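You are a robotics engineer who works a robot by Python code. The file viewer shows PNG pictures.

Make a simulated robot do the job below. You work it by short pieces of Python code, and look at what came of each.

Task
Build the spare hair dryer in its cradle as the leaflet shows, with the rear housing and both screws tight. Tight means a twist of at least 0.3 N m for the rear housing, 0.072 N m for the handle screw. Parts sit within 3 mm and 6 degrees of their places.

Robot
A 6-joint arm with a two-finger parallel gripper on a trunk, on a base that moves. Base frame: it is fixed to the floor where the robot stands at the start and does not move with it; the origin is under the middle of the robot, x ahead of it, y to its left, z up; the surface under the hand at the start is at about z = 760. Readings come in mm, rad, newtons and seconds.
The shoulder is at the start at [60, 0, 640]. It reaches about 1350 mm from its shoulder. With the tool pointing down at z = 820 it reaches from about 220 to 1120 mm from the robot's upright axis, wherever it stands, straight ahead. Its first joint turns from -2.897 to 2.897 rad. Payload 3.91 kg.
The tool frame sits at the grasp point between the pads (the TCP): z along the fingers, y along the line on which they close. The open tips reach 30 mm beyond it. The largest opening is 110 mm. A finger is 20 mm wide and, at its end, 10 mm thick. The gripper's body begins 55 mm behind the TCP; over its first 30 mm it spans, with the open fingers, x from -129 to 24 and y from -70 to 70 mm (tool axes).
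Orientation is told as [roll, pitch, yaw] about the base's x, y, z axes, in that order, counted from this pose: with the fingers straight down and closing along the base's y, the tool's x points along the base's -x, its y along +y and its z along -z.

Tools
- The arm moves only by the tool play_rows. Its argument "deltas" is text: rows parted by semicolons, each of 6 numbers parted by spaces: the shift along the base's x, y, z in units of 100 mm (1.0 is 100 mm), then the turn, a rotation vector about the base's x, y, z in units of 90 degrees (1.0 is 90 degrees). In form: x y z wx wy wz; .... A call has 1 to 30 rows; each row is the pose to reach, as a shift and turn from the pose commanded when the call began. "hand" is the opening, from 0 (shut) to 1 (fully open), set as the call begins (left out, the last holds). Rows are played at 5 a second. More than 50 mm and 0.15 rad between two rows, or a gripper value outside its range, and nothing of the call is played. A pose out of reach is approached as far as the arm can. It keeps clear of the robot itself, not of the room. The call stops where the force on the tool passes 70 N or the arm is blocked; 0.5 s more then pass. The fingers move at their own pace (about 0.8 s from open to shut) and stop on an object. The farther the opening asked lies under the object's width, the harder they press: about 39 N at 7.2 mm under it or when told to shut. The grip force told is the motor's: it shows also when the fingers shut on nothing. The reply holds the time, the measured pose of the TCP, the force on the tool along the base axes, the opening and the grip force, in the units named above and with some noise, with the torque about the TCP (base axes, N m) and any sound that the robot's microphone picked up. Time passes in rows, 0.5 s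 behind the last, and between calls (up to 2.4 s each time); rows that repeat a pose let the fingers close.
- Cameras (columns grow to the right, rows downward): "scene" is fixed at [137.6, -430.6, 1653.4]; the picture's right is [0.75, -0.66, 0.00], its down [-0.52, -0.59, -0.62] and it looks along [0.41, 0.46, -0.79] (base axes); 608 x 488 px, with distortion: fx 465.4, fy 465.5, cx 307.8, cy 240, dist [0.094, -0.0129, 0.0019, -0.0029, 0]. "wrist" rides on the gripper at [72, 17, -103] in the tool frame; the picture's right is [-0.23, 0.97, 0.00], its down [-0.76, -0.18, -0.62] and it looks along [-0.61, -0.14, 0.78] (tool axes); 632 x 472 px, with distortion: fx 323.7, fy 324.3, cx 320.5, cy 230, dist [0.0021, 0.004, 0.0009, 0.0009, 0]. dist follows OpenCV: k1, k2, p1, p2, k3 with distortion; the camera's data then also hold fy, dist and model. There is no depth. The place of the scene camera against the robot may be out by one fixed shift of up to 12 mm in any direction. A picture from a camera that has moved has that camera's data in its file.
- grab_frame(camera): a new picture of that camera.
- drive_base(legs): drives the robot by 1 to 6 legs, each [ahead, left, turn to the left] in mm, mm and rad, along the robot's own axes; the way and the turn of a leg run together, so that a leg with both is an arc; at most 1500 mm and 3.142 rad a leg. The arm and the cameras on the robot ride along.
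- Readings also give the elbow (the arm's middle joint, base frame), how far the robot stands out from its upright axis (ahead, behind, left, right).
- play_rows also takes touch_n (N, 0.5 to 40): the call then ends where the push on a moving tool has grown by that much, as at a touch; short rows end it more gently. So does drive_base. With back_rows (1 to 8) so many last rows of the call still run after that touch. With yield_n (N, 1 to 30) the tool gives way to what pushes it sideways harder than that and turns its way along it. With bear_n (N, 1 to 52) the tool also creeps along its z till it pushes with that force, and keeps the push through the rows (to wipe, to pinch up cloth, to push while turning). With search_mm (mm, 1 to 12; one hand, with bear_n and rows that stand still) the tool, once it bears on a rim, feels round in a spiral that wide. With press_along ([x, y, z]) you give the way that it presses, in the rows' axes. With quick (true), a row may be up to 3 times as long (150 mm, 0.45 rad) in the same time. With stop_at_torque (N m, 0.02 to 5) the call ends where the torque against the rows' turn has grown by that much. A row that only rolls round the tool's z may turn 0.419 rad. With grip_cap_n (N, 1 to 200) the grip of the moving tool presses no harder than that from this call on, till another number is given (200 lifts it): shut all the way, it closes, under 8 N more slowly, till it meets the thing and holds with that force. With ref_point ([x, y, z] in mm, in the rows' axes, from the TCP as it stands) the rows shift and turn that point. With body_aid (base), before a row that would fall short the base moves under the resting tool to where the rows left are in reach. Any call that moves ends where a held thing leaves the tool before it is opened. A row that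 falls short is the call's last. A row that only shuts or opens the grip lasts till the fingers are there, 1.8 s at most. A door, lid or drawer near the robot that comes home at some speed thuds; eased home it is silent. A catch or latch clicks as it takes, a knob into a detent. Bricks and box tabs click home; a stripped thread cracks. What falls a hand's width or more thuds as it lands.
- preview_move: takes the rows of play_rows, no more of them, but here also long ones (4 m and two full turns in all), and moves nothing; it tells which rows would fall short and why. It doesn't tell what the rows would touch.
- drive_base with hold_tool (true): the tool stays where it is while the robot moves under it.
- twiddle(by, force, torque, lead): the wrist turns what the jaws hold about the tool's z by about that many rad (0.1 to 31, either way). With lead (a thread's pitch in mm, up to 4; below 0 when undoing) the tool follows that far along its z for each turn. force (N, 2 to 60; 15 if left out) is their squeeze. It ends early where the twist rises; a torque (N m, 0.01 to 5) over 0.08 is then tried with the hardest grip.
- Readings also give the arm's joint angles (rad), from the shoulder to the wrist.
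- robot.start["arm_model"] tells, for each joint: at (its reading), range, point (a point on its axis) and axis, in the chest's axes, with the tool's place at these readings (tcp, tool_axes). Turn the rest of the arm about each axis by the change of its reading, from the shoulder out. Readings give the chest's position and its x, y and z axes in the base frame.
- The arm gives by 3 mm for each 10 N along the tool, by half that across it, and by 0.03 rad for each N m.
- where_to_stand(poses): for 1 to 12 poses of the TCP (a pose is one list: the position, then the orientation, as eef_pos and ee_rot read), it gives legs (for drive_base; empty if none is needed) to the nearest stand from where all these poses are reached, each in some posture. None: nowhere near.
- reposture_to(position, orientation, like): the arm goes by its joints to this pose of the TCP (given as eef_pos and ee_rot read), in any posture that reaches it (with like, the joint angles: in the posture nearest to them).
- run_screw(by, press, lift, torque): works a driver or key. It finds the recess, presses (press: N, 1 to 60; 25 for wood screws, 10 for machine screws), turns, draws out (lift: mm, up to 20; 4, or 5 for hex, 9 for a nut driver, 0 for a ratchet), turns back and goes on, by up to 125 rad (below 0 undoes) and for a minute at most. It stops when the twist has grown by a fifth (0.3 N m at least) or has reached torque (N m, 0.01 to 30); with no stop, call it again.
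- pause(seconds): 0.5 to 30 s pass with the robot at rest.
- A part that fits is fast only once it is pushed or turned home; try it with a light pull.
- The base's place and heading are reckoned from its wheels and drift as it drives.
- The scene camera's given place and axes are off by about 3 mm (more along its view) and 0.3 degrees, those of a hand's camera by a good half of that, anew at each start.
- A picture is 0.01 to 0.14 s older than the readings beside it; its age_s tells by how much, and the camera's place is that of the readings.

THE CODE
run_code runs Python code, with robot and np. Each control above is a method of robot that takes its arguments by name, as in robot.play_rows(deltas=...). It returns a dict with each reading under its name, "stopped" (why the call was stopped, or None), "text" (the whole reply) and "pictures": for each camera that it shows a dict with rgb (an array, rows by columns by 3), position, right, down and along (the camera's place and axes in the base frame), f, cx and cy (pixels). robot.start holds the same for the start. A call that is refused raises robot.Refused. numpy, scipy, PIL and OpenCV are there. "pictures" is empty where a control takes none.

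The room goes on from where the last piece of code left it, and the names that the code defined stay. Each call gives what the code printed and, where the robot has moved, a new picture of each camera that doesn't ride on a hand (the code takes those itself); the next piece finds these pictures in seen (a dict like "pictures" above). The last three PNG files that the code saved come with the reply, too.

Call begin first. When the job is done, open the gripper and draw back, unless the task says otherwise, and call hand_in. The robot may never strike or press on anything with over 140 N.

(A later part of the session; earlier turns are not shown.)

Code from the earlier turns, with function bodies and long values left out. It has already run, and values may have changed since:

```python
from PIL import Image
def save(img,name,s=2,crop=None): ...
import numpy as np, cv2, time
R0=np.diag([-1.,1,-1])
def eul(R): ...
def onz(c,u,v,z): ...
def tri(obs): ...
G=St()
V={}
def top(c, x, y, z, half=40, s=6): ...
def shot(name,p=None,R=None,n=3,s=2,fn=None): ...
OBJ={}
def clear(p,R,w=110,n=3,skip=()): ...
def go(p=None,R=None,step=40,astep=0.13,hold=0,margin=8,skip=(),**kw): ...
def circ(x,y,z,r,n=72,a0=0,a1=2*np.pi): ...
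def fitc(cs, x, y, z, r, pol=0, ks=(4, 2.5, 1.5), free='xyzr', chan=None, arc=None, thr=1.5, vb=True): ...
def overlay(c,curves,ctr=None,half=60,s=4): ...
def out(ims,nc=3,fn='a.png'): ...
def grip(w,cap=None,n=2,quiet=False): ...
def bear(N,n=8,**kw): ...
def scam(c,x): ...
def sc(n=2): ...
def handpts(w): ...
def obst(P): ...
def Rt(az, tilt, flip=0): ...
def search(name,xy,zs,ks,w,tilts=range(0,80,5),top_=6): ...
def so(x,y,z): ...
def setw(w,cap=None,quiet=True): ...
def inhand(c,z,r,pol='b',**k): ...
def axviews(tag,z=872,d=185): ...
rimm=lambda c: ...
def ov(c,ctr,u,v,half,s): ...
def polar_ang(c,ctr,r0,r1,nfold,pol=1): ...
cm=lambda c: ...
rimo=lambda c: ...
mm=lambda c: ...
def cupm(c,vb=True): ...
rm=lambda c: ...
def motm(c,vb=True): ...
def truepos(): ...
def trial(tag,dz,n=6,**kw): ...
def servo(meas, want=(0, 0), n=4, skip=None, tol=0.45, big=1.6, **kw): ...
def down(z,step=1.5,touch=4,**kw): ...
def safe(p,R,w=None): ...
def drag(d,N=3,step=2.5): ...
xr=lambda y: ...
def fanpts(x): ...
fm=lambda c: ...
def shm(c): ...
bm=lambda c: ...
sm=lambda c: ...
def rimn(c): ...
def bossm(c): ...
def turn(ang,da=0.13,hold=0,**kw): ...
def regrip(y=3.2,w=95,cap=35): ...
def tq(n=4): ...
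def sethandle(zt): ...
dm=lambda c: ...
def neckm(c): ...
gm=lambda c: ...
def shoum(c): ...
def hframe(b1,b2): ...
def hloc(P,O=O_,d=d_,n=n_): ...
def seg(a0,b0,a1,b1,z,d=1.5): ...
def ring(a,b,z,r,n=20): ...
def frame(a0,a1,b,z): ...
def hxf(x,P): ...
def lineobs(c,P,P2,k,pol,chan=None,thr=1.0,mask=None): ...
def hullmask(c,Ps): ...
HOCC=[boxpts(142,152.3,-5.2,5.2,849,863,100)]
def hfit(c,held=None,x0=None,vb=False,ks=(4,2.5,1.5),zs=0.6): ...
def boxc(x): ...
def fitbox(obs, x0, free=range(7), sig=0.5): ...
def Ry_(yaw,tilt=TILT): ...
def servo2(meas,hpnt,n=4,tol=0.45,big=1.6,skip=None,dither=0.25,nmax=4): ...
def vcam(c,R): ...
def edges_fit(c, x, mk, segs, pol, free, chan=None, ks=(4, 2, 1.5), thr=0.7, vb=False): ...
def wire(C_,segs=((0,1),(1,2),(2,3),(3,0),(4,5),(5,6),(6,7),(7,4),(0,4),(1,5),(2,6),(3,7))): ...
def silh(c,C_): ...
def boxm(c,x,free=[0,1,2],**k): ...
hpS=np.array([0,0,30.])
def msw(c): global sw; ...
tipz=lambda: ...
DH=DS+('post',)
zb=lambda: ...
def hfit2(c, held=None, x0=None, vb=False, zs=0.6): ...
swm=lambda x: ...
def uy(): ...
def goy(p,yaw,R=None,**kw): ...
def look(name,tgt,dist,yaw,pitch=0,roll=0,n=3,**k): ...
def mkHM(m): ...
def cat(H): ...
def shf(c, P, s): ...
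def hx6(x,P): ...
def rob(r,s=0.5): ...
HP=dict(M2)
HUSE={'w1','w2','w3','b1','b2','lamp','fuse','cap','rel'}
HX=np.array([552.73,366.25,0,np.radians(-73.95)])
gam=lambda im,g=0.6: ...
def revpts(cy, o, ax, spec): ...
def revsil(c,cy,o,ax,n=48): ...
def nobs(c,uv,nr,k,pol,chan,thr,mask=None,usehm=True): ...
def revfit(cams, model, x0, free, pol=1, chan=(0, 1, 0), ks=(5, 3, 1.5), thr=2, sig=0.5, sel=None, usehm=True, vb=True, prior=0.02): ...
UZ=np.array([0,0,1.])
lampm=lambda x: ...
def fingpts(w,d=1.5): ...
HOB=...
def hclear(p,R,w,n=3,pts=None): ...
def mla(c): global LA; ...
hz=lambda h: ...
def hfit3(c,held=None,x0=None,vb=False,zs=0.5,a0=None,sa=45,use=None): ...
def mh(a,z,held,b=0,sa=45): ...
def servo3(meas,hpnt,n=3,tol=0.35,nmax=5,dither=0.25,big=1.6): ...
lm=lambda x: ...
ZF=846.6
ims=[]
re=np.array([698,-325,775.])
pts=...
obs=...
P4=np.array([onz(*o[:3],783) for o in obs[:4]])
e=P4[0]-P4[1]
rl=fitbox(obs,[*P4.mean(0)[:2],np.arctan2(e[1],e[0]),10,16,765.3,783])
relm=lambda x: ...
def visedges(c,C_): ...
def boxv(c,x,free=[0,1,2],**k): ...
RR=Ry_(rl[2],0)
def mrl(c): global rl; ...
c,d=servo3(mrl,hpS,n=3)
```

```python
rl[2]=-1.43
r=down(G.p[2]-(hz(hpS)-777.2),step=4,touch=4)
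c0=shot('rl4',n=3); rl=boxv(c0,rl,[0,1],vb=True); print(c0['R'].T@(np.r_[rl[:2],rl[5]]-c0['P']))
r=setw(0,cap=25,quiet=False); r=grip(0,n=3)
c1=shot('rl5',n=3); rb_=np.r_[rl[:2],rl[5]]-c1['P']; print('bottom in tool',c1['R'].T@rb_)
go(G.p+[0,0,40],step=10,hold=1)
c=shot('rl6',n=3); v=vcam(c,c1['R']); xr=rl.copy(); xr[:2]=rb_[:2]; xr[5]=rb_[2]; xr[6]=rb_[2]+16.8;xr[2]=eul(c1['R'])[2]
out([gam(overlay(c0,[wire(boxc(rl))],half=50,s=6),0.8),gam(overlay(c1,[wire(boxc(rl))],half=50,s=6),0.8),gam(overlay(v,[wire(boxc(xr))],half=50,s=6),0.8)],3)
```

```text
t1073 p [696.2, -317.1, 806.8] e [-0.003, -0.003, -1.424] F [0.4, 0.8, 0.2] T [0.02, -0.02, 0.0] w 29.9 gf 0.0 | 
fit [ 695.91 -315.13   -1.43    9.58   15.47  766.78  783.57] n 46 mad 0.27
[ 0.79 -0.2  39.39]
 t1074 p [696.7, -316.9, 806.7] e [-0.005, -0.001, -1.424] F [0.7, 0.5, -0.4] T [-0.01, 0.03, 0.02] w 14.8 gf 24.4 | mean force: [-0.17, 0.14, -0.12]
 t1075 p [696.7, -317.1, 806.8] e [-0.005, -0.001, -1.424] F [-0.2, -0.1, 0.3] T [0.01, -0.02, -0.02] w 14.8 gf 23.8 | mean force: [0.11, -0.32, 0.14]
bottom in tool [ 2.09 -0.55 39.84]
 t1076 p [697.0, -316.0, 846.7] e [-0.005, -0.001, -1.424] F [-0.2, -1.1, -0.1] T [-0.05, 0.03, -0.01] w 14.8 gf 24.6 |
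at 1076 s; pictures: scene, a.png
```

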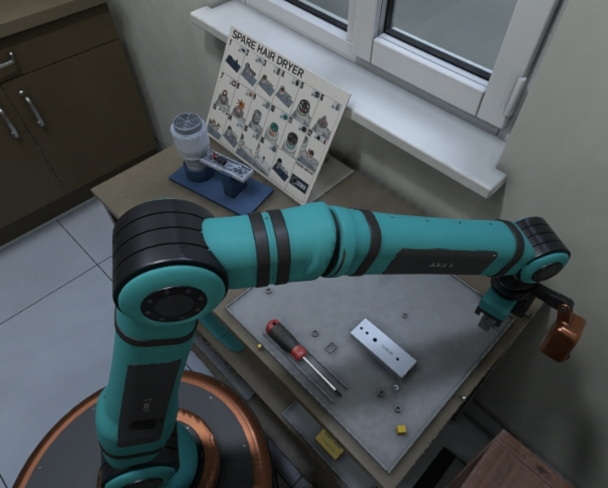

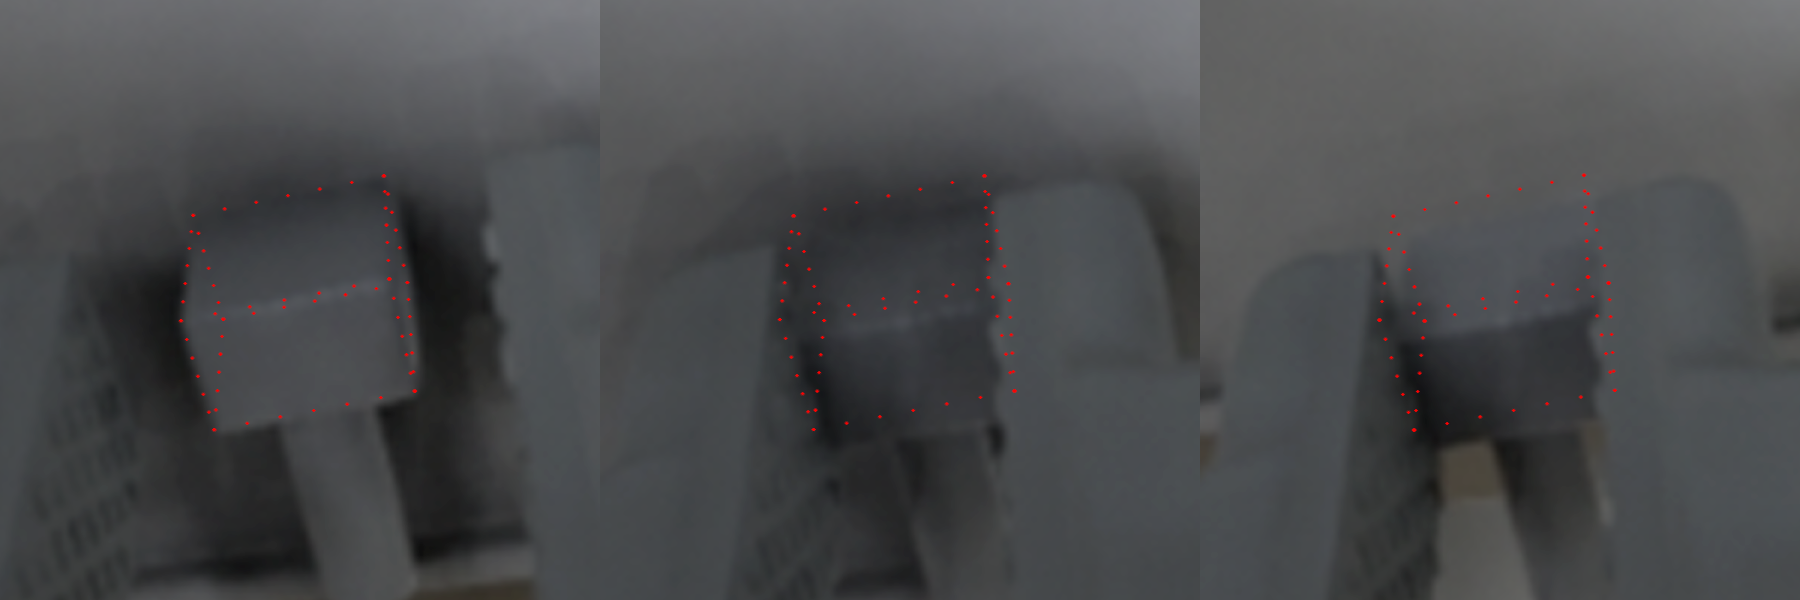

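```python
Rg=c1['R'];b0=Rg@[0.3,0,39.7];xr[:2]=b0[:2];xr[5]=b0[2];xr[6]=b0[2]+16.8
xr=edges_fit(v,xr,boxc,[(1,2),(5,6),(4,7)],0,[0,1],vb=True,thr=0.5)
print(Rg.T@np.r_[xr[:2],xr[5]])
im0=gam(overlay(v,[wire(boxc(xr))],half=50,s=8),0.8)
hrb=Rg.T@np.r_[xr[:2],xr[5]]; hrb[1]=0
heldR=np.vstack([boxc([0,0,0,11,17,0,17]),boxc([15,0,0,24,9,8,17])])@R0+hrb
CANG=HX[3];RC=Ry_(CANG,0)
tgt=hxf(HX,[HP['ar'],0,ZF])[0];pf=tgt-RC@hrb
print(hclear(pf,RC,15),hclear(pf,RC,22),clear(pf,RC,22,2,skip=('fing',)))
go([660,-250,1000],quiet=True)
go([600,100,1010],RC,quiet=True)
go(pf+[0,0,110],RC,quiet=True)
go(pf+[0,0,30],RC,step=20,hold=2,skip=DH)
c=shot('h1',n=3); x=hfit3(c,heldR,vb=True,a0=162)
d=hxf(x,[HP['ar'],0,ZF])[0]-(c['P']+c['R']@hrb); print(d)
out([im0,overlay(c,[c['hp'],heldR@c['R'].T+c['P']],ctr=tgt,half=100,s=4)],2)
```

```text
fit [  0.09  -0.19  -1.42   9.58  15.47 -39.7  -22.9 ] n 16 mad 0.21
[-0.16  0.27 39.7 ]
[(1.1, 'we'), (1.6, 'wl'), (1.6, 'wr')] [(1.1, 'we'), (1.1, 'wl'), (1.1, 'wr')] [(54.2, 'cam', 'grille'), (61.0, 'cam', 'dryer')]
 t1085 p [569.0, 302.9, 917.7] e [0.003, 0.0, -1.289] F [-0.3, 0.2, -0.3] T [-0.01, -0.01, 0.0] w 14.8 gf 24.5 | mean force: [0.31, -0.4, -0.73]
handle [553.14 365.66   0.03] ang -74.09 score 113
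[  1.19   1.91 -30.86]
at 1085 s; pictures: scene, a.png
```

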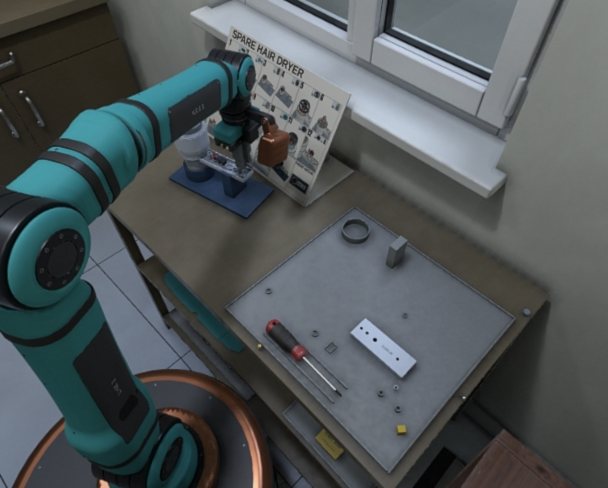

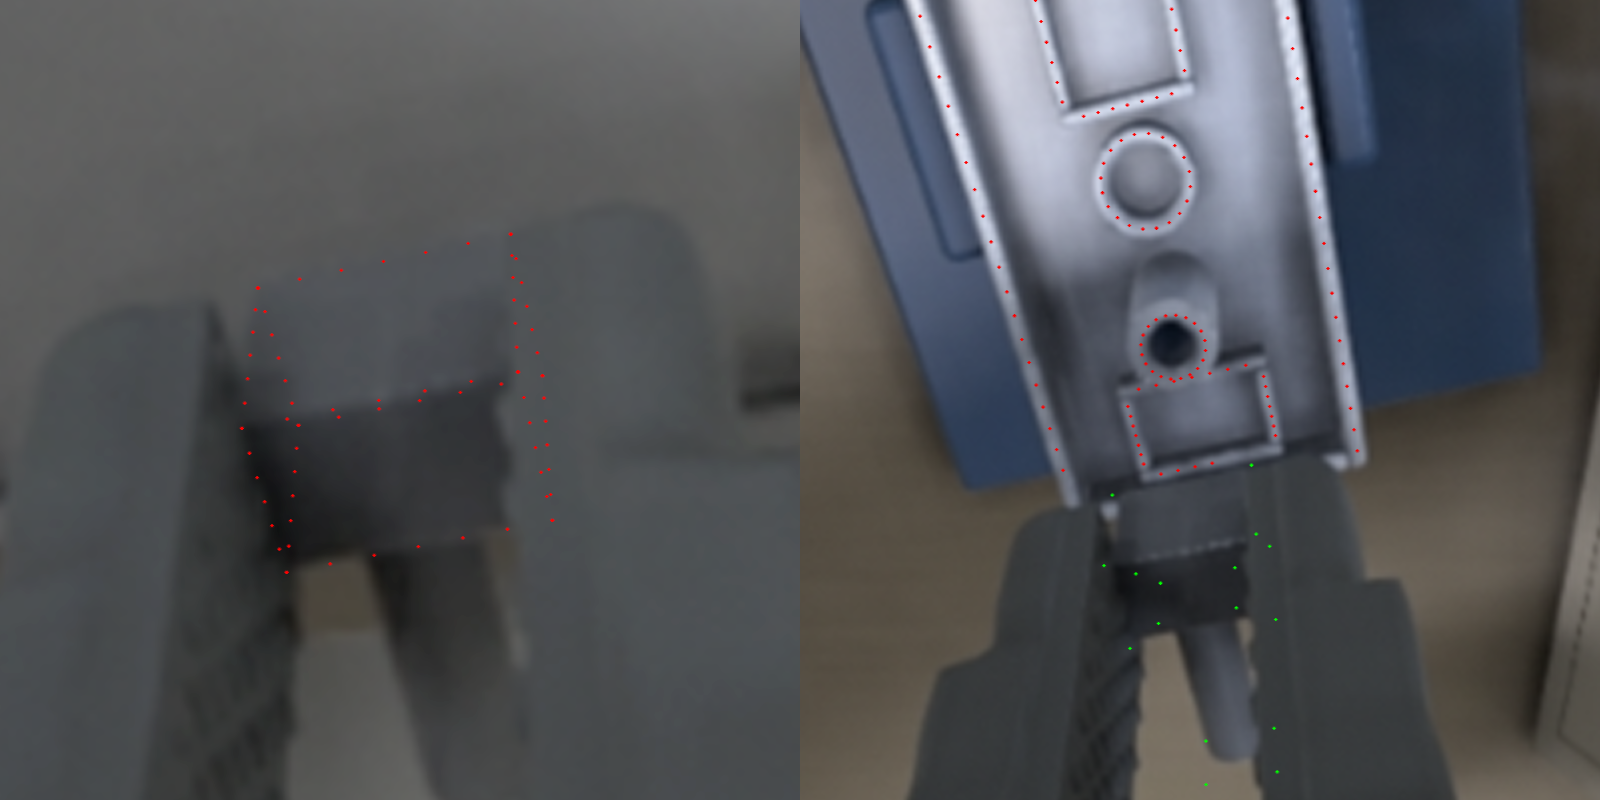

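```python
def place(a,hpt,held,zhover=855.5,touch=3,tries=4,zend=None,show_=True,sa=45,half=60):
    m=mh(a,ZF,held,sa=sa);tg=hxf(HX,[a,0,ZF+6])[0]
    c=shot('sv',n=2);d=m(c)-(c['P']+c['R']@hpt)
    go(G.p+np.r_[d[:2]*0.7,zhover-hz(hpt)],step=6,hold=1,margin=None,quiet=True)
    c,d=servo3(m,hpt);ims=[gam(overlay(c,[c['hp']],ctr=tg,half=half,s=5),0.8)]
    for i in range(tries):
        r=down(G.p[2]-(hz(hpt)-(zend or ZF-2.5)),step=1.2,touch=touch,margin=None,quiet=True)
        c=shot('h3',n=3);d=m(c)-(c['P']+c['R']@hpt);z=(c['P']+c['R']@hpt)[2];print('  off',d[:2],'foot z %.1f'%z,'stopped' if r['stopped'] else 'no touch')
        if z<ZF+2.5 or i==tries-1: break
        go(G.p+np.r_[d[:2],0.4],hold=1,margin=None,quiet=True)
        c=shot('h3',n=2);d=m(c)-(c['P']+c['R']@hpt);G.pend=np.r_[d[:2],0]*0.5
    ims.append(gam(overlay(c,[c['hp']],ctr=tg,half=half,s=5),0.8));out(ims,2);return z
z=place(HP['ar'],hrb,heldR)
```

```text
servo [-2.33 -1.51 -9.46] [-0.37 -0.1  -9.22] [ 0.75  0.56 -7.13] [ 0.66  0.23 -8.51]
 t1090 p [570.1, 306.2, 887.9] e [0.001, 0.0, -1.289] F [-0.6, -0.5, 1.5] T [0.01, -0.02, -0.01] w 14.8 gf 24.3 | stopped in row 9: TOUCH
  off [ 0.13 -0.28] foot z 848.3 stopped
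at 1090 s; pictures: scene, a.png
```

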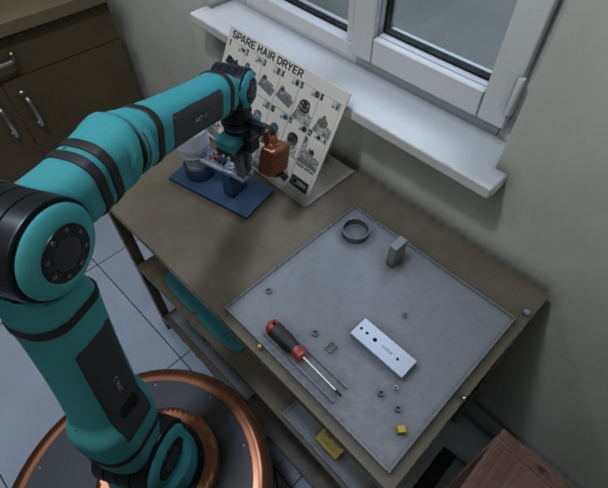

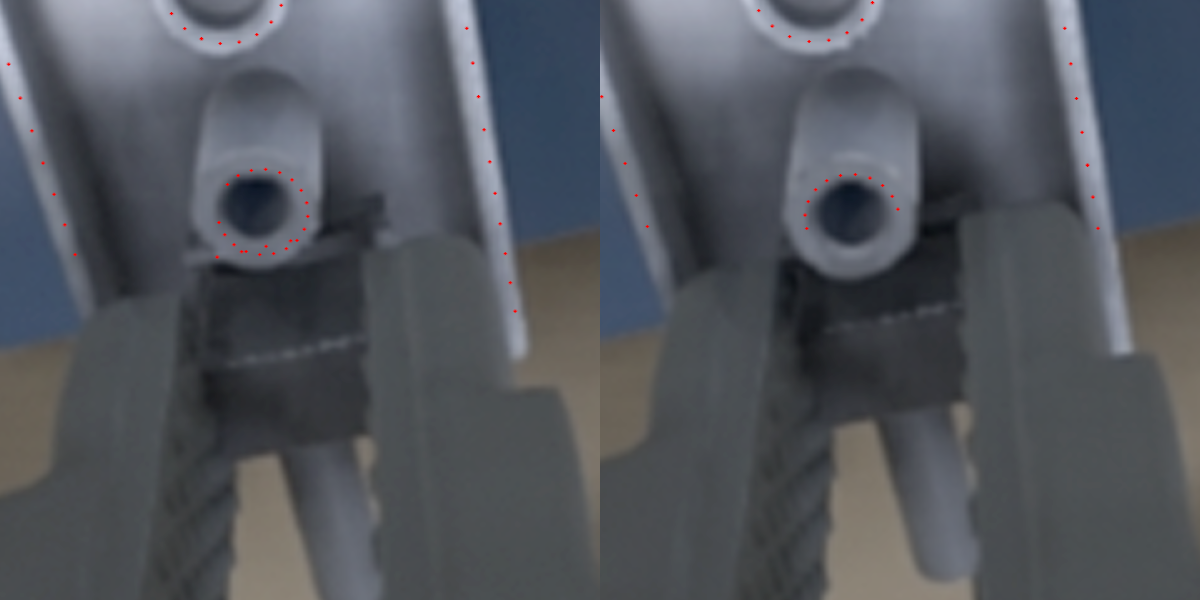

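```python
r=bear(6,n=6); print(np.array(r['eef_pos'])+G.R@hrb)
go(G.p+[0,0,1.2],margin=None,quiet=True)
setw(26,cap=200,quiet=False)
go(G.p+[0,0,35],step=5,hold=1,margin=None)
HUSE.discard('rel');HOCC.append(boxc([162.5,0,0,11,17,848,865]));HOCC.append(boxc([178,0,0,22,9,855,864]));HOB['rel']=('b',[157,-8.5,840],[190,8.5,865])
OBJ['tail']=(*hxf(HX,[178,0,0])[0,:2],14,866)
setw(50)
ims=[]
for nm,a,yaw,pit,dist in (('s8',160,CANG+1.5,-0.3,185),('s9',160,CANG+2.7,-0.2,185)):
    ctr=hxf(HX,[a,0,856])[0]
    c=look(nm,ctr,dist,yaw,pit); x=hfit3(c,None,vb=True)
    ims.append(overlay(c,[c['hp'],wire(hxf(x,boxc([162.5,0,0,9.6,15.5,847,863.8])),((4,5),(5,6),(6,7),(7,4)))],ctr=ctr,half=60,s=6))
out(ims,2)
```

```text
t1092 p [569.6, 306.1, 887.9] e [0.001, 0.0, -1.289] F [-0.4, 0.0, 5.5] T [-0.06, 0.04, 0.01] w 14.8 gf 24.6 | mean force: [0.57, -0.65, 4.79]
[569.68 305.96 848.2 ]
 t1093 p [569.9, 306.3, 887.5] e [-0.003, 0.002, -1.287] F [-0.3, 0.0, -0.2] T [0.02, -0.02, 0.0] w 26.0 gf 0.0 | mean force: [-0.27, -0.26, 0.46]
 t1095 p [569.6, 306.6, 922.8] e [-0.003, 0.0, -1.287] F [1.2, 0.3, -0.5] T [0.01, -0.01, 0.02] w 26.0 gf 0.1 | 
handle [552.17 365.77  -0.07] ang -74.15 score 139
handle [552.35 366.69  -0.02] ang -74.04 score 104
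at 1102 s; pictures: scene, a.png
```

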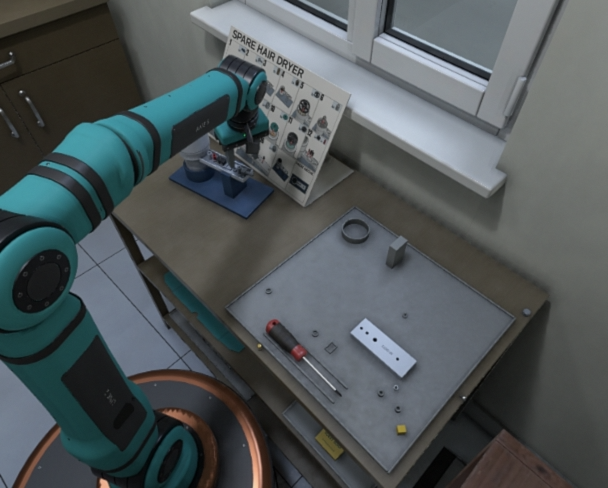

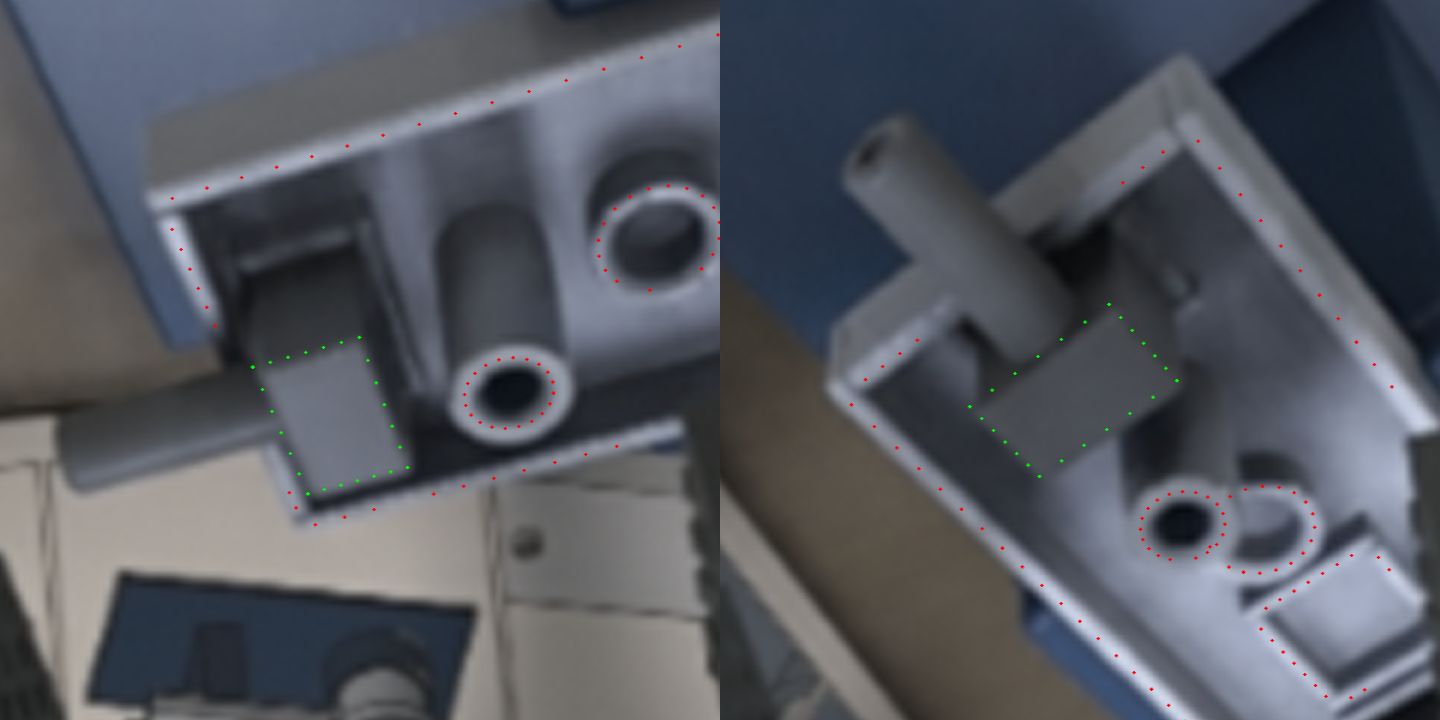

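```python
go(G.p+[0,0,70],quiet=True)
goy([420,60,960],0.6,quiet=True)
ims=[];fu=np.array([336,-46,770.])
for nm,yaw,pit,dist in (('Fu0',1.5,-0.3,180),('Fu1',0.1,-0.1,180),('Fu2',-1.4,-0.3,180)):
    try: c=look(nm,fu,dist,yaw,pit)
    except RuntimeError as e: print(nm,e);continue
    ims.append(gam(overlay(c,[],ctr=fu,half=35,s=9),0.8))
out(ims,3); save(V['Fu1']['rgb'][:340],'b.png',2)
```

```text
Fu0 too close (5.1, 'fing', 'sd1')
Fu2 too close (4.9, 'fing', 'sd1')
at 1107 s; pictures: scene, a.png, b.png
```

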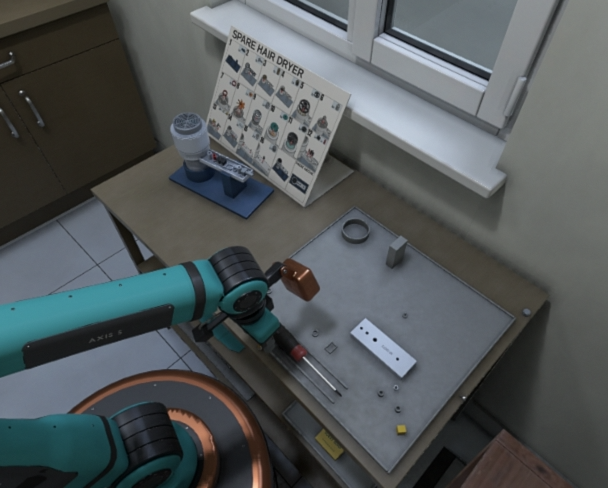

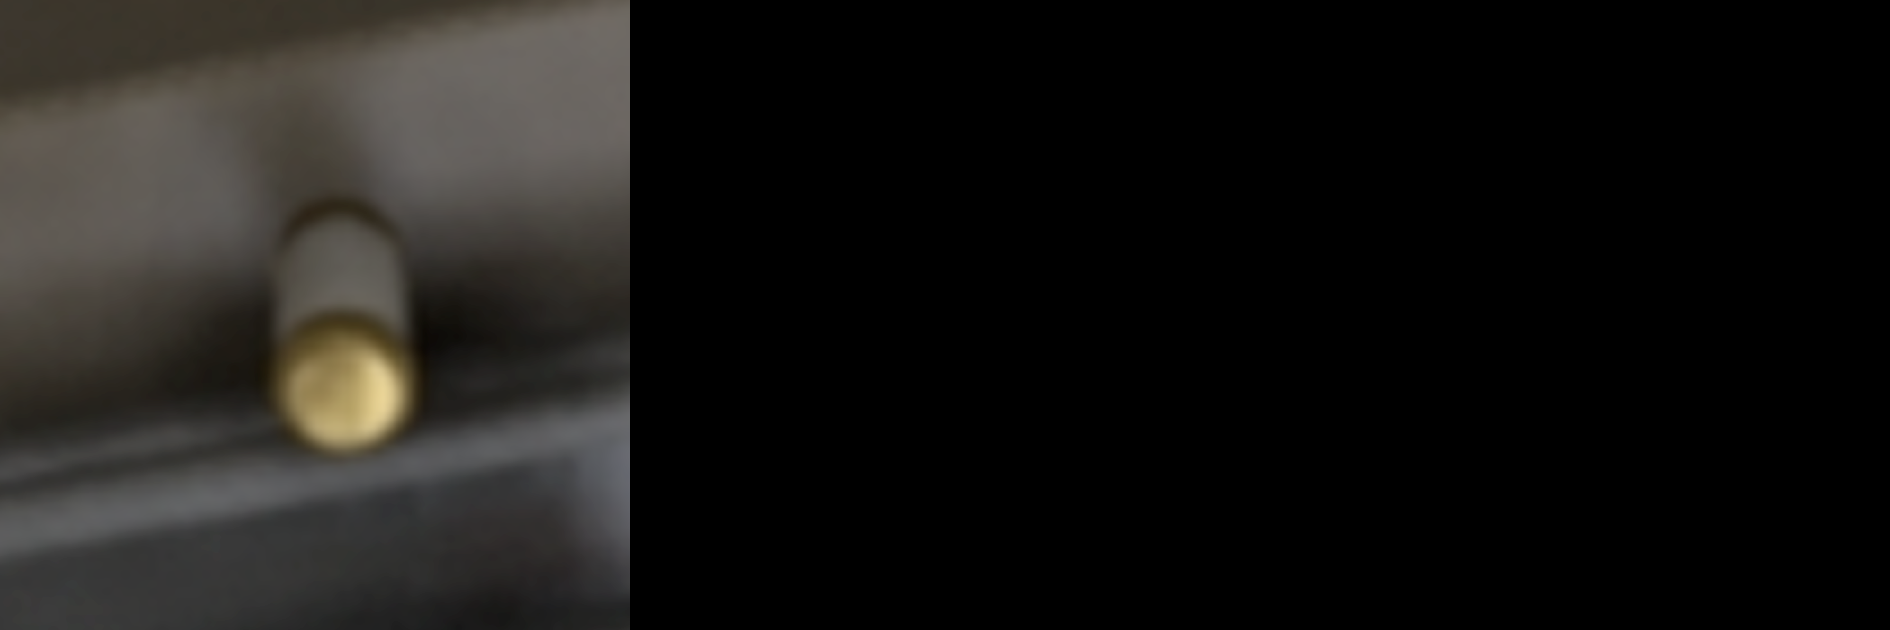

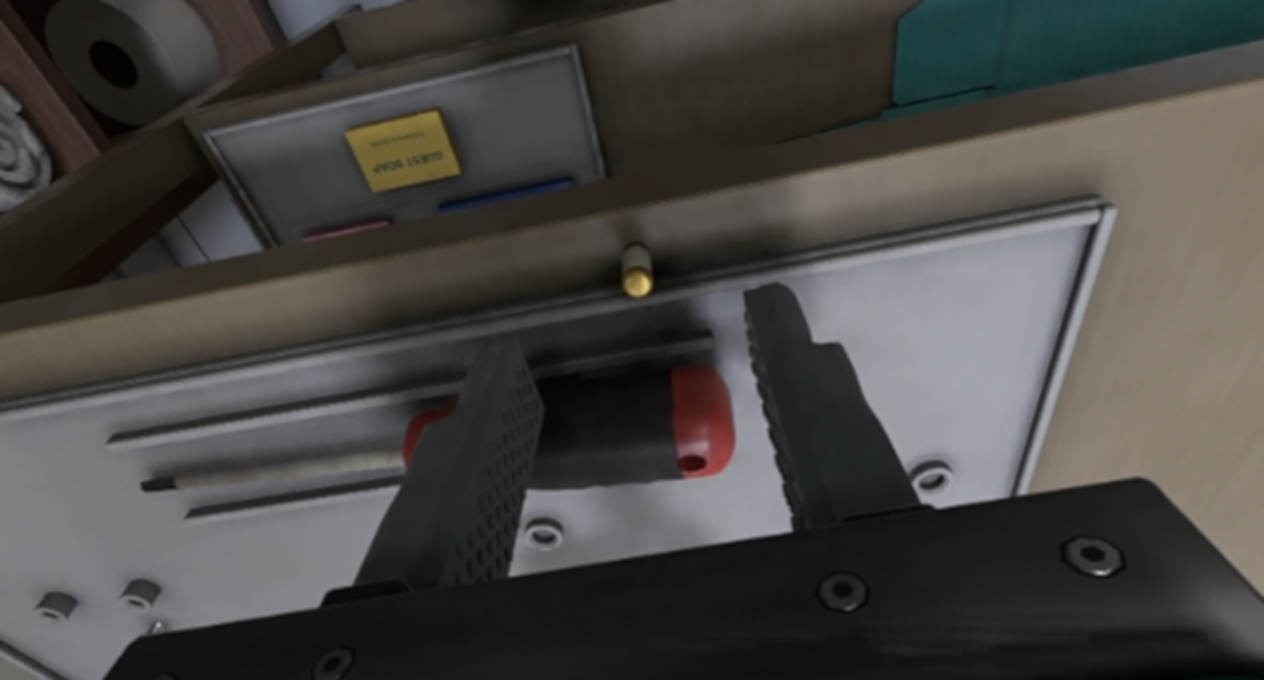

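```python
setw(24)
for nm,yaw,pit,dist in (('Fu0',1.2,-0.25,185),('Fu2',-1.1,-0.25,185)):
    c=look(nm,fu,dist,yaw,pit)
fusem=lambda x:([(0,x[3],x[4])],x[:3],UZ)
p0=onz(*ov(V['Fu1'],fu,345,395,35,9),777);print(p0)
cs_=[V[n] for n in ('Fu0','Fu1','Fu2')]
FU=revfit(cs_,fusem,[p0[0],p0[1],760.3,17,4],[0,1,3,4],pol=0,chan=(.4,.4,.2),ks=(4,2.5,1.5),thr=1.5)
out([gam(overlay(c,[c['rp']],ctr=fu,half=35,s=9),0.8) for c in cs_],3)
Image.fromarray(np.hstack([gam(top(c,FU[0],FU[1],z,30,7)) for c,z in ((V['Fu0'],769),(V['Fu1'],769),(V['Fu2'],769))])).save('b.png')
```

```text
[337.59 -44.52 777.  ]
rev [337.75 -44.28 760.3   15.26   3.46] n [30, 32, 34] mad 0.24
at 1115 s; pictures: scene, a.png, b.png
```

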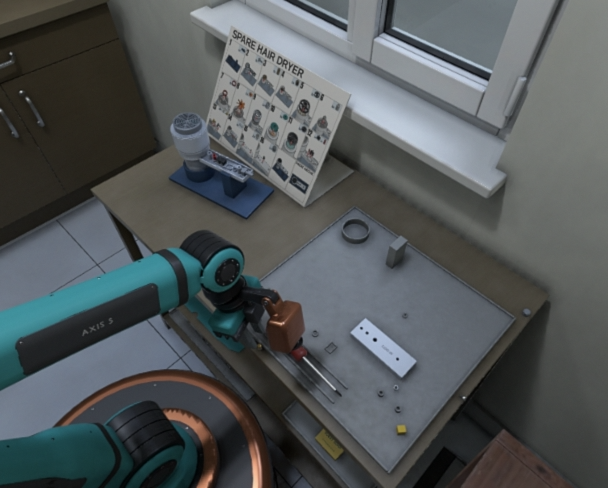

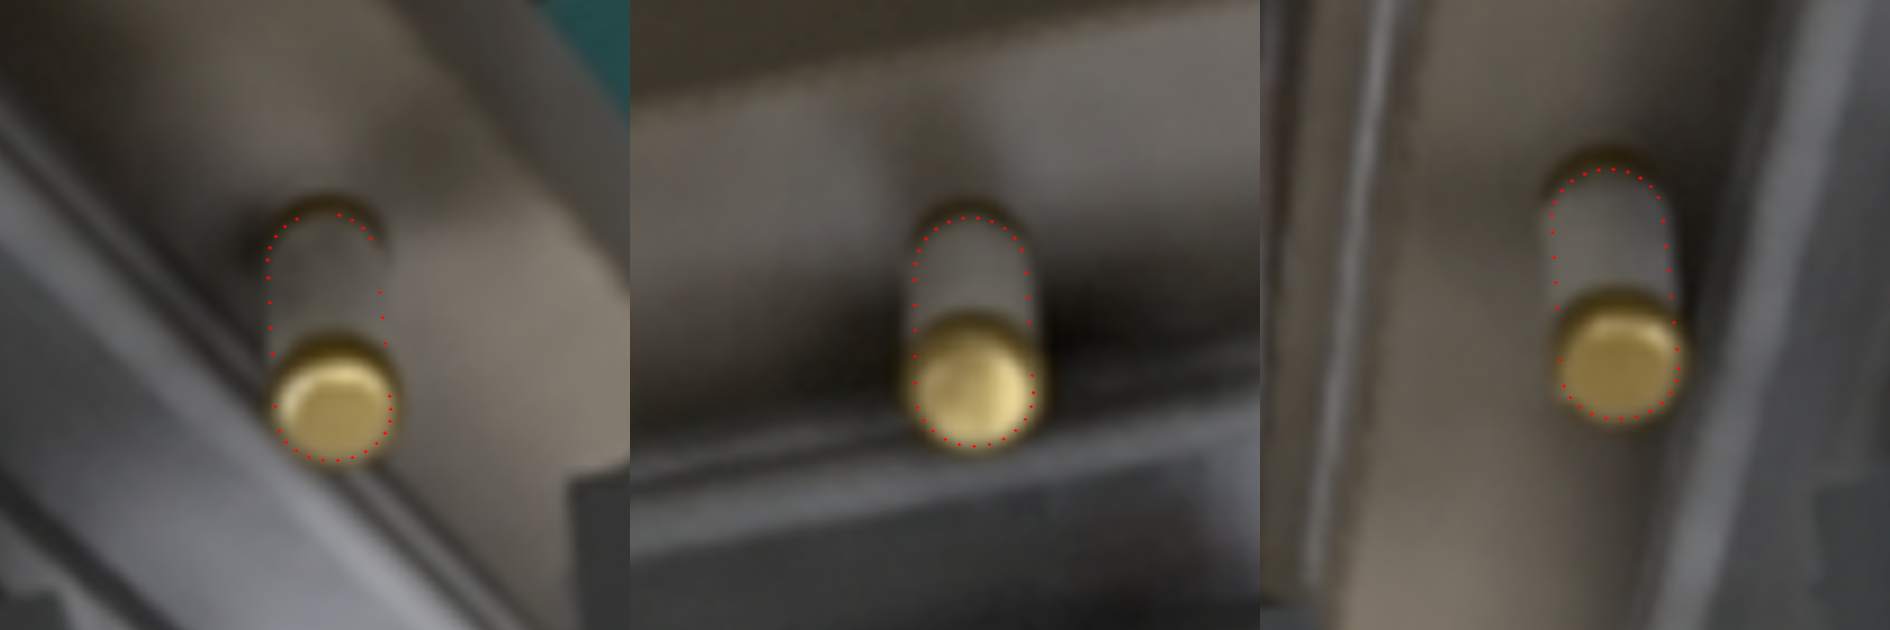

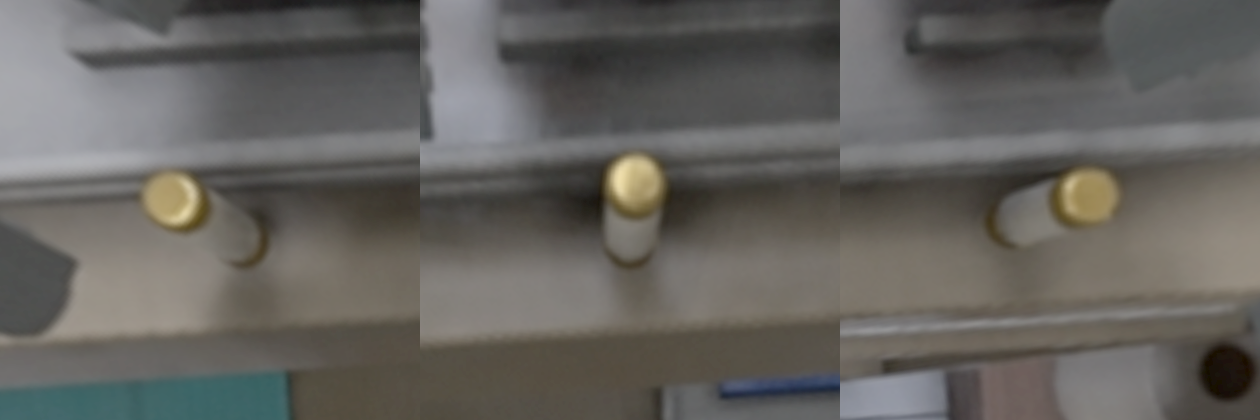

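```python
Pt,res=tri([ov(V['Fu0'],fu,335,412,35,9),ov(V['Fu1'],fu,345,395,35,9),ov(V['Fu2'],fu,358,368,35,9)]);print(Pt,res)
YEL=[0.6,0.4,-1.0]
qf=fitc(cs_,*Pt,3.7,pol=-1,chan=YEL,ks=(3,2,1.5))
hf_=np.array([-4,0,30.]);RF=Ry_(0.07,0)
goy(np.r_[qf[:2],795]-RF@hf_,0.07,RF,quiet=True,hold=1)
setw(20)
def mfu(c):
    global qf
    qf=fitc([c],*qf,pol=-1,chan=YEL,free='xy',ks=(4,2,1.5),vb=False);return np.r_[qf[:2],770.5]
go(np.r_[qf[:2],783]-RF@hf_,quiet=True,hold=1)
c,d=servo3(mfu,hf_,n=3); print(qf)
out([gam(overlay(c,[circ(*qf,24),circ(*qf[:2],760.3,4,24)],half=50,s=7),0.8)],1)
```

```text
[337.18 -44.19 777.14] [array([-1.5,  0.8]), array([ 0.5, -0.7]), array([-1.2, -0.1])]
circle [337.89 -44.6  776.19   3.7 ] n 176 mad 0.27
  servo [ -0.73  -0.61 -11.82] [  0.88  -0.15 -13.11] [ -0.02  -0.04 -11.46]
[337.34 -44.17 776.19   3.7 ]
at 1121 s; pictures: scene, a.png
```

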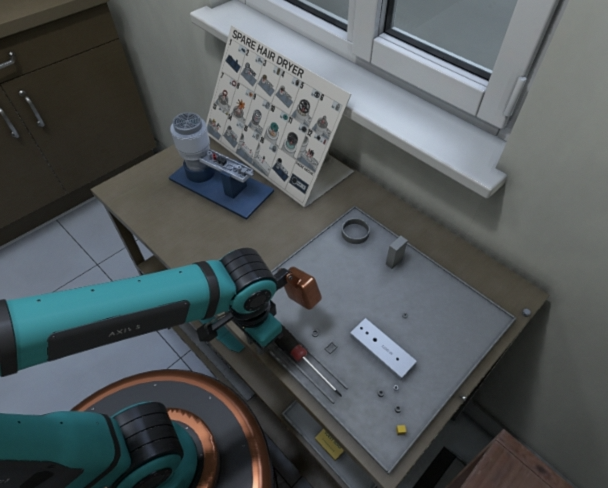

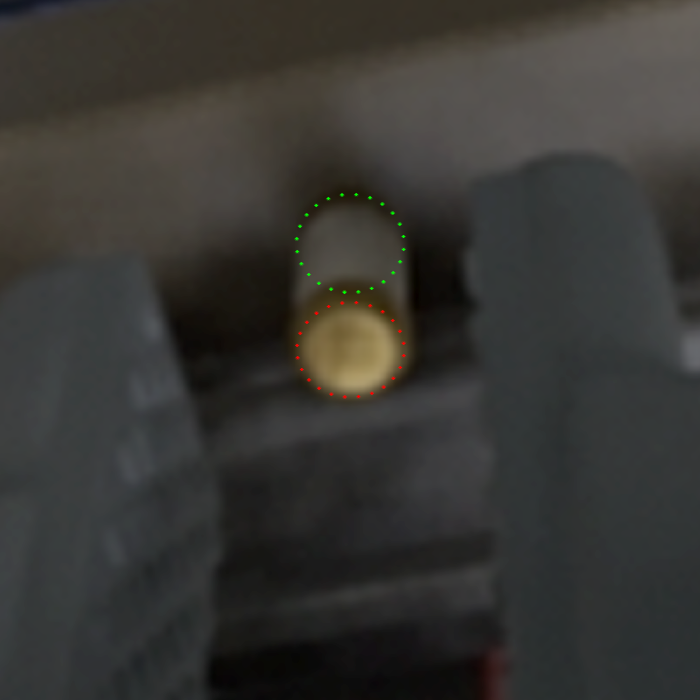

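```python
r=down(G.p[2]-(hz(hf_)-770.3),step=3,touch=3)
qf=np.r_[qf[:2],777.0,3.4]
def mfu(c):
    global qf
    qf=fitc([c],*qf,pol=-1,free='xy',ks=(3,2,1.5),vb=False);return np.r_[qf[:2],760.3]
c0=shot('fu3',n=3);b0=c0['R'].T@(mfu(c0)-c0['P']);print('foot in tool',b0)
im0=gam(overlay(c0,[circ(*qf,24),circ(*qf[:2],760.3,4,24)],half=50,s=6),0.8)
if abs(b0[1])<1.0 and not r['stopped']:
    r=setw(0,cap=25,quiet=False); r=grip(0,n=3)
    go(G.p+[0,0,40],step=8,hold=1)
    c=shot('fu4',n=3);v=vcam(c,G.R);b=G.R@[b0[0],0,b0[2]]
    out([im0,gam(overlay(v,[circ(*b[:2],b[2]+16.7,3.4,24),circ(*b,4,24)],half=50,s=6),0.8)],2)
else: out([im0],1)
```

```text
t1122 p [333.2, -45.7, 799.2] e [0.003, -0.004, 0.076] F [0.4, 0.2, -0.1] T [-0.01, -0.04, 0.0] w 20.1 gf 0.0 | 
foot in tool [-3.99  0.28 38.38]
 t1123 p [332.7, -45.6, 799.5] e [0.003, -0.004, 0.076] F [0.2, -0.3, 1.5] T [0.0, 0.02, 0.01] w 6.8 gf 33.6 | mean force: [0.2, 0.04, 0.88]
 t1124 p [333.0, -45.6, 799.5] e [0.003, -0.003, 0.076] F [-0.6, 0.3, 2.3] T [0.01, 0.04, 0.0] w 6.8 gf 33.4 | mean force: [-1.18, 0.12, 2.03]
 t1126 p [334.0, -45.1, 840.5] e [0.003, -0.004, 0.076] F [0.9, -0.4, -0.3] T [0.02, 0.01, 0.0] w 6.8 gf 33.3 |
at 1126 s; pictures: scene, a.png
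```

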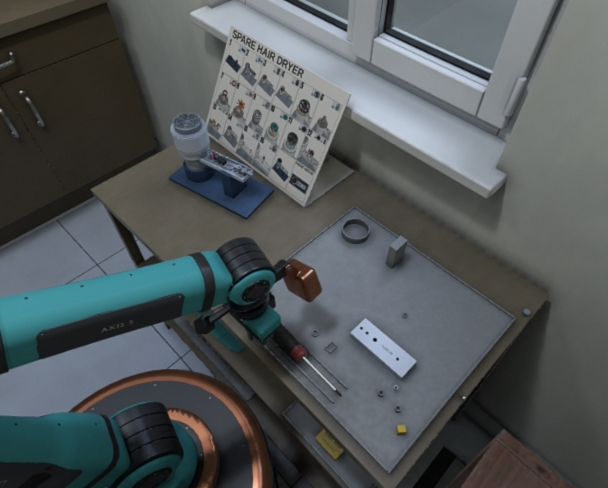

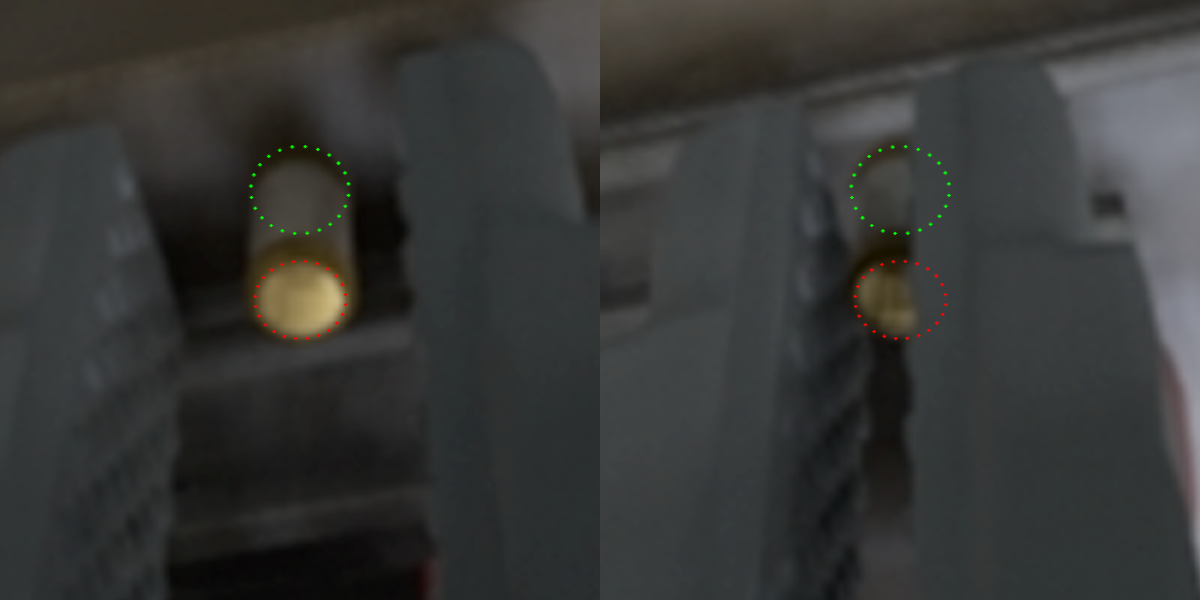

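```python
hfb=np.array([-3.85,0,38.6]);heldF=boxc([0,0,0,9,9,0,17])@R0+hfb
tgt=hxf(HX,[HP['af'],0,ZF])[0];pf=tgt-RC@hfb
print(hclear(pf,RC,7),hclear(pf,RC,15),clear(pf,RC,22,2,skip=('fing',)))
go([400,50,960],quiet=True)
go([520,250,1010],RC,quiet=True)
go(pf+[0,0,110],RC,quiet=True)
go(pf+[0,0,32],RC,step=20,hold=2,skip=DH+('tail',),quiet=True)
c=shot('h1',n=3); x=hfit3(c,heldF,vb=True,a0=131)
d=hxf(x,[HP['af'],0,ZF])[0]-(c['P']+c['R']@hfb); print(d)
save(overlay(c,[c['hp'],heldF@c['R'].T+c['P']],ctr=tgt,half=100,s=4),'b.png',1)
if np.linalg.norm(d[:2])<3.5: z=place(HP['af'],hfb,heldF,touch=2.5)
```

```text
[(4.5, 'b2'), (5.2, 'wl'), (5.2, 'wr')] [(1.2, 'wl'), (1.2, 'wr'), (6.5, 'b2')] [(42.2, 'cam', 'grille'), (55.2, 'cam', 'dryer')]
handle [551.82 366.56   0.04] ang -73.99 score 77
[  1.06  -0.07 -32.84]
  servo [ 1.34 -1.6  -8.21] [-0.58 -0.73 -9.74] [-0.22  0.19 -8.83]
 t1137 p [560.4, 339.5, 893.7] e [-0.001, 0.001, -1.295] F [-0.7, 0.9, 1.8] T [-0.05, 0.04, 0.0] w 6.8 gf 33.9 | stopped in row 3: TOUCH
  off [-0.35  0.61] foot z 854.5 stopped
 t1139 p [560.6, 339.7, 888.5] e [-0.001, 0.001, -1.295] F [0.0, 0.3, 1.2] T [0.0, 0.01, 0.04] w 6.8 gf 34.3 | stopped in row 7: TOUCH
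  off [-0.19 -0.12] foot z 849.8 stopped
 t1141 p [560.4, 339.3, 888.5] e [-0.003, 0.002, -1.296] F [-0.1, 0.1, 1.8] T [-0.06, 0.01, 0.01] w 6.8 gf 33.6 | stopped in row 3: TOUCH
  off [0.01 0.03] foot z 849.7 stopped
 t1142 p [560.6, 339.4, 888.5] e [-0.003, 0.002, -1.296] F [-0.5, 0.5, 1.5] T [0.01, 0.02, 0.0] w 6.8 gf 33.9 | stopped in row 3: TOUCH
  off [-0.13  0.02] foot z 849.7 stopped
at 1142 s; pictures: scene, b.png, a.png
```

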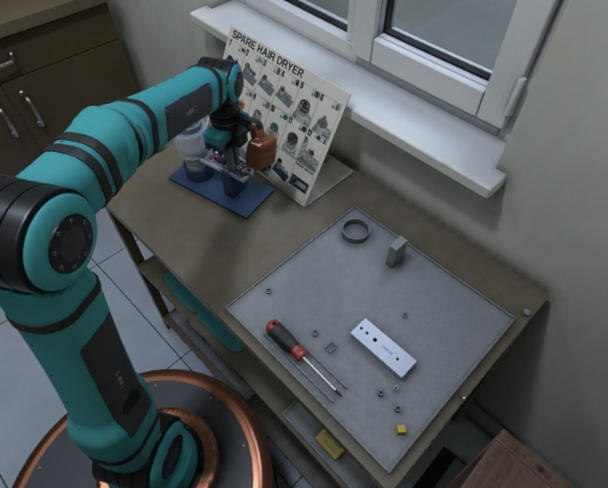

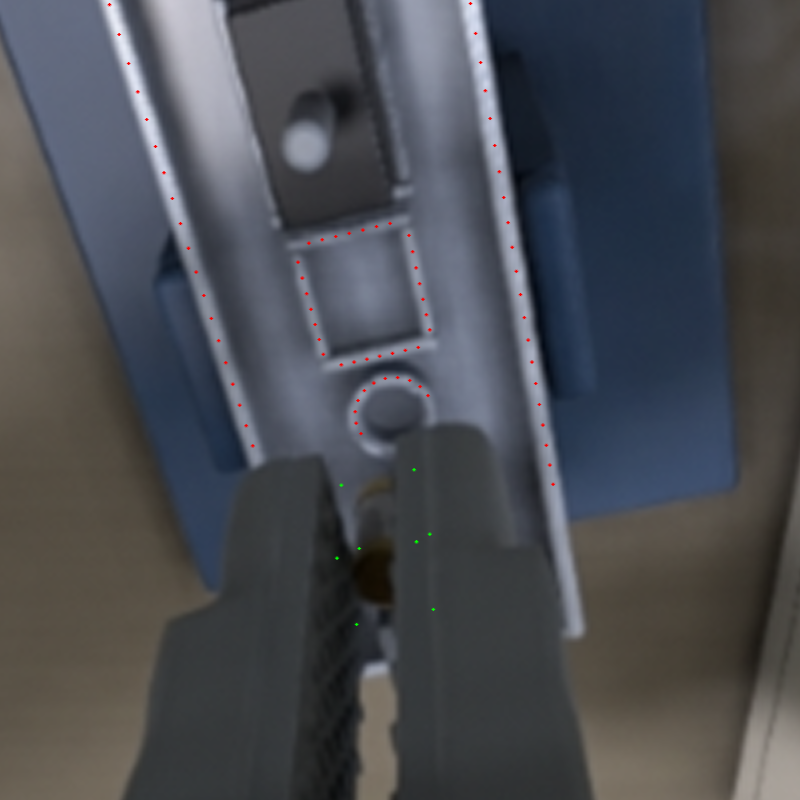

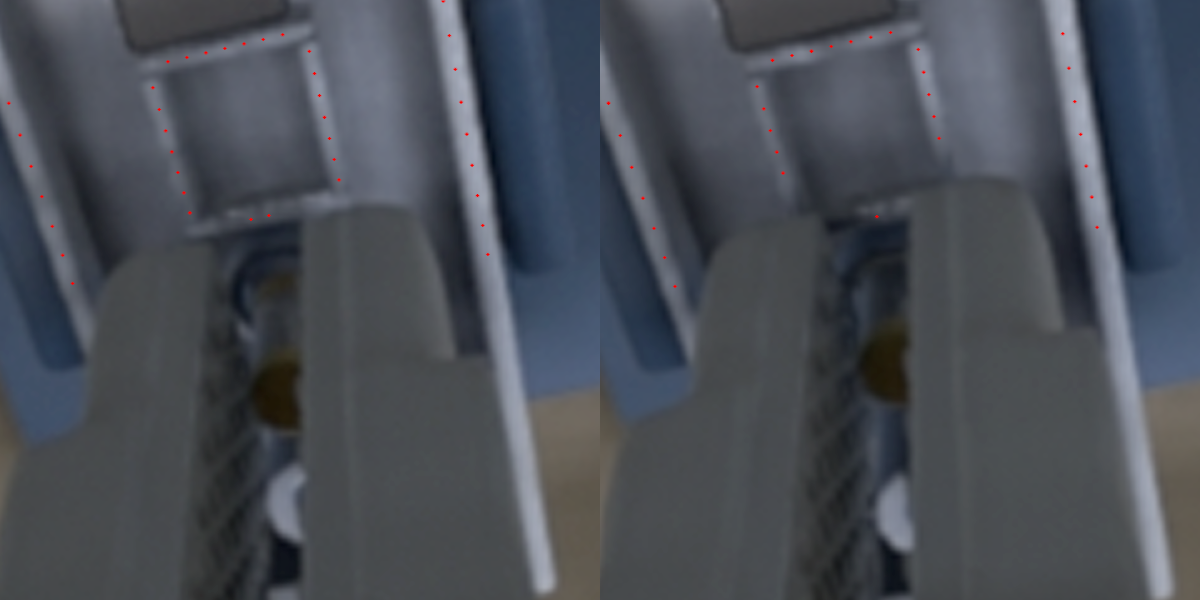

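```python
setw(15,cap=200,quiet=False)
go(G.p+[0,0,32],step=4,hold=1,margin=None)
HUSE.discard('fuse');HOCC.append(boxc([131.4,0,0,9,9,848,865]));HOB['fuse']=('c',131.4,4.3,864.5)
setw(40)
ctr=hxf(HX,[130,0,856])[0]
c=look('s10',ctr,185,CANG+1.5,-0.25); x=hfit3(c,None,vb=True)
out([overlay(c,[c['hp'],circ(*hxf(x,[HP['af'],0,863.7])[0],3.5,24)],ctr=ctr,half=70,s=6)],1)
go(G.p+[0,0,70],quiet=True)
goy([460,-200,960],0.3,quiet=True)
ims=[];ca=np.array([432,-338,773.])
for nm,yaw,pit,dist in (('Ca0',0.3,-0.3,180),('Ca1',1.8,-0.25,180),('Ca2',-1.2,-0.25,195)):
    try: c=look(nm,ca,dist,yaw,pit)
    except RuntimeError as e: print(nm,e);continue
    ims.append(gam(overlay(c,[],ctr=ca,half=45,s=7),0.8))
out(ims,3,'b.png')
```

```text
t1143 p [560.8, 339.4, 888.1] e [-0.004, 0.0, -1.296] F [0.2, -0.5, 0.1] T [0.01, 0.02, -0.01] w 14.7 gf 0.1 | mean force: [-0.14, -0.2, 0.23]
 t1145 p [562.3, 337.9, 919.3] e [-0.004, 0.0, -1.296] F [-0.6, 0.2, 0.2] T [-0.01, 0.01, 0.03] w 14.7 gf 0.0 | 
handle [554.09 365.46   0.04] ang -73.94 score 133
at 1164 s; pictures: scene, a.png, b.png
```

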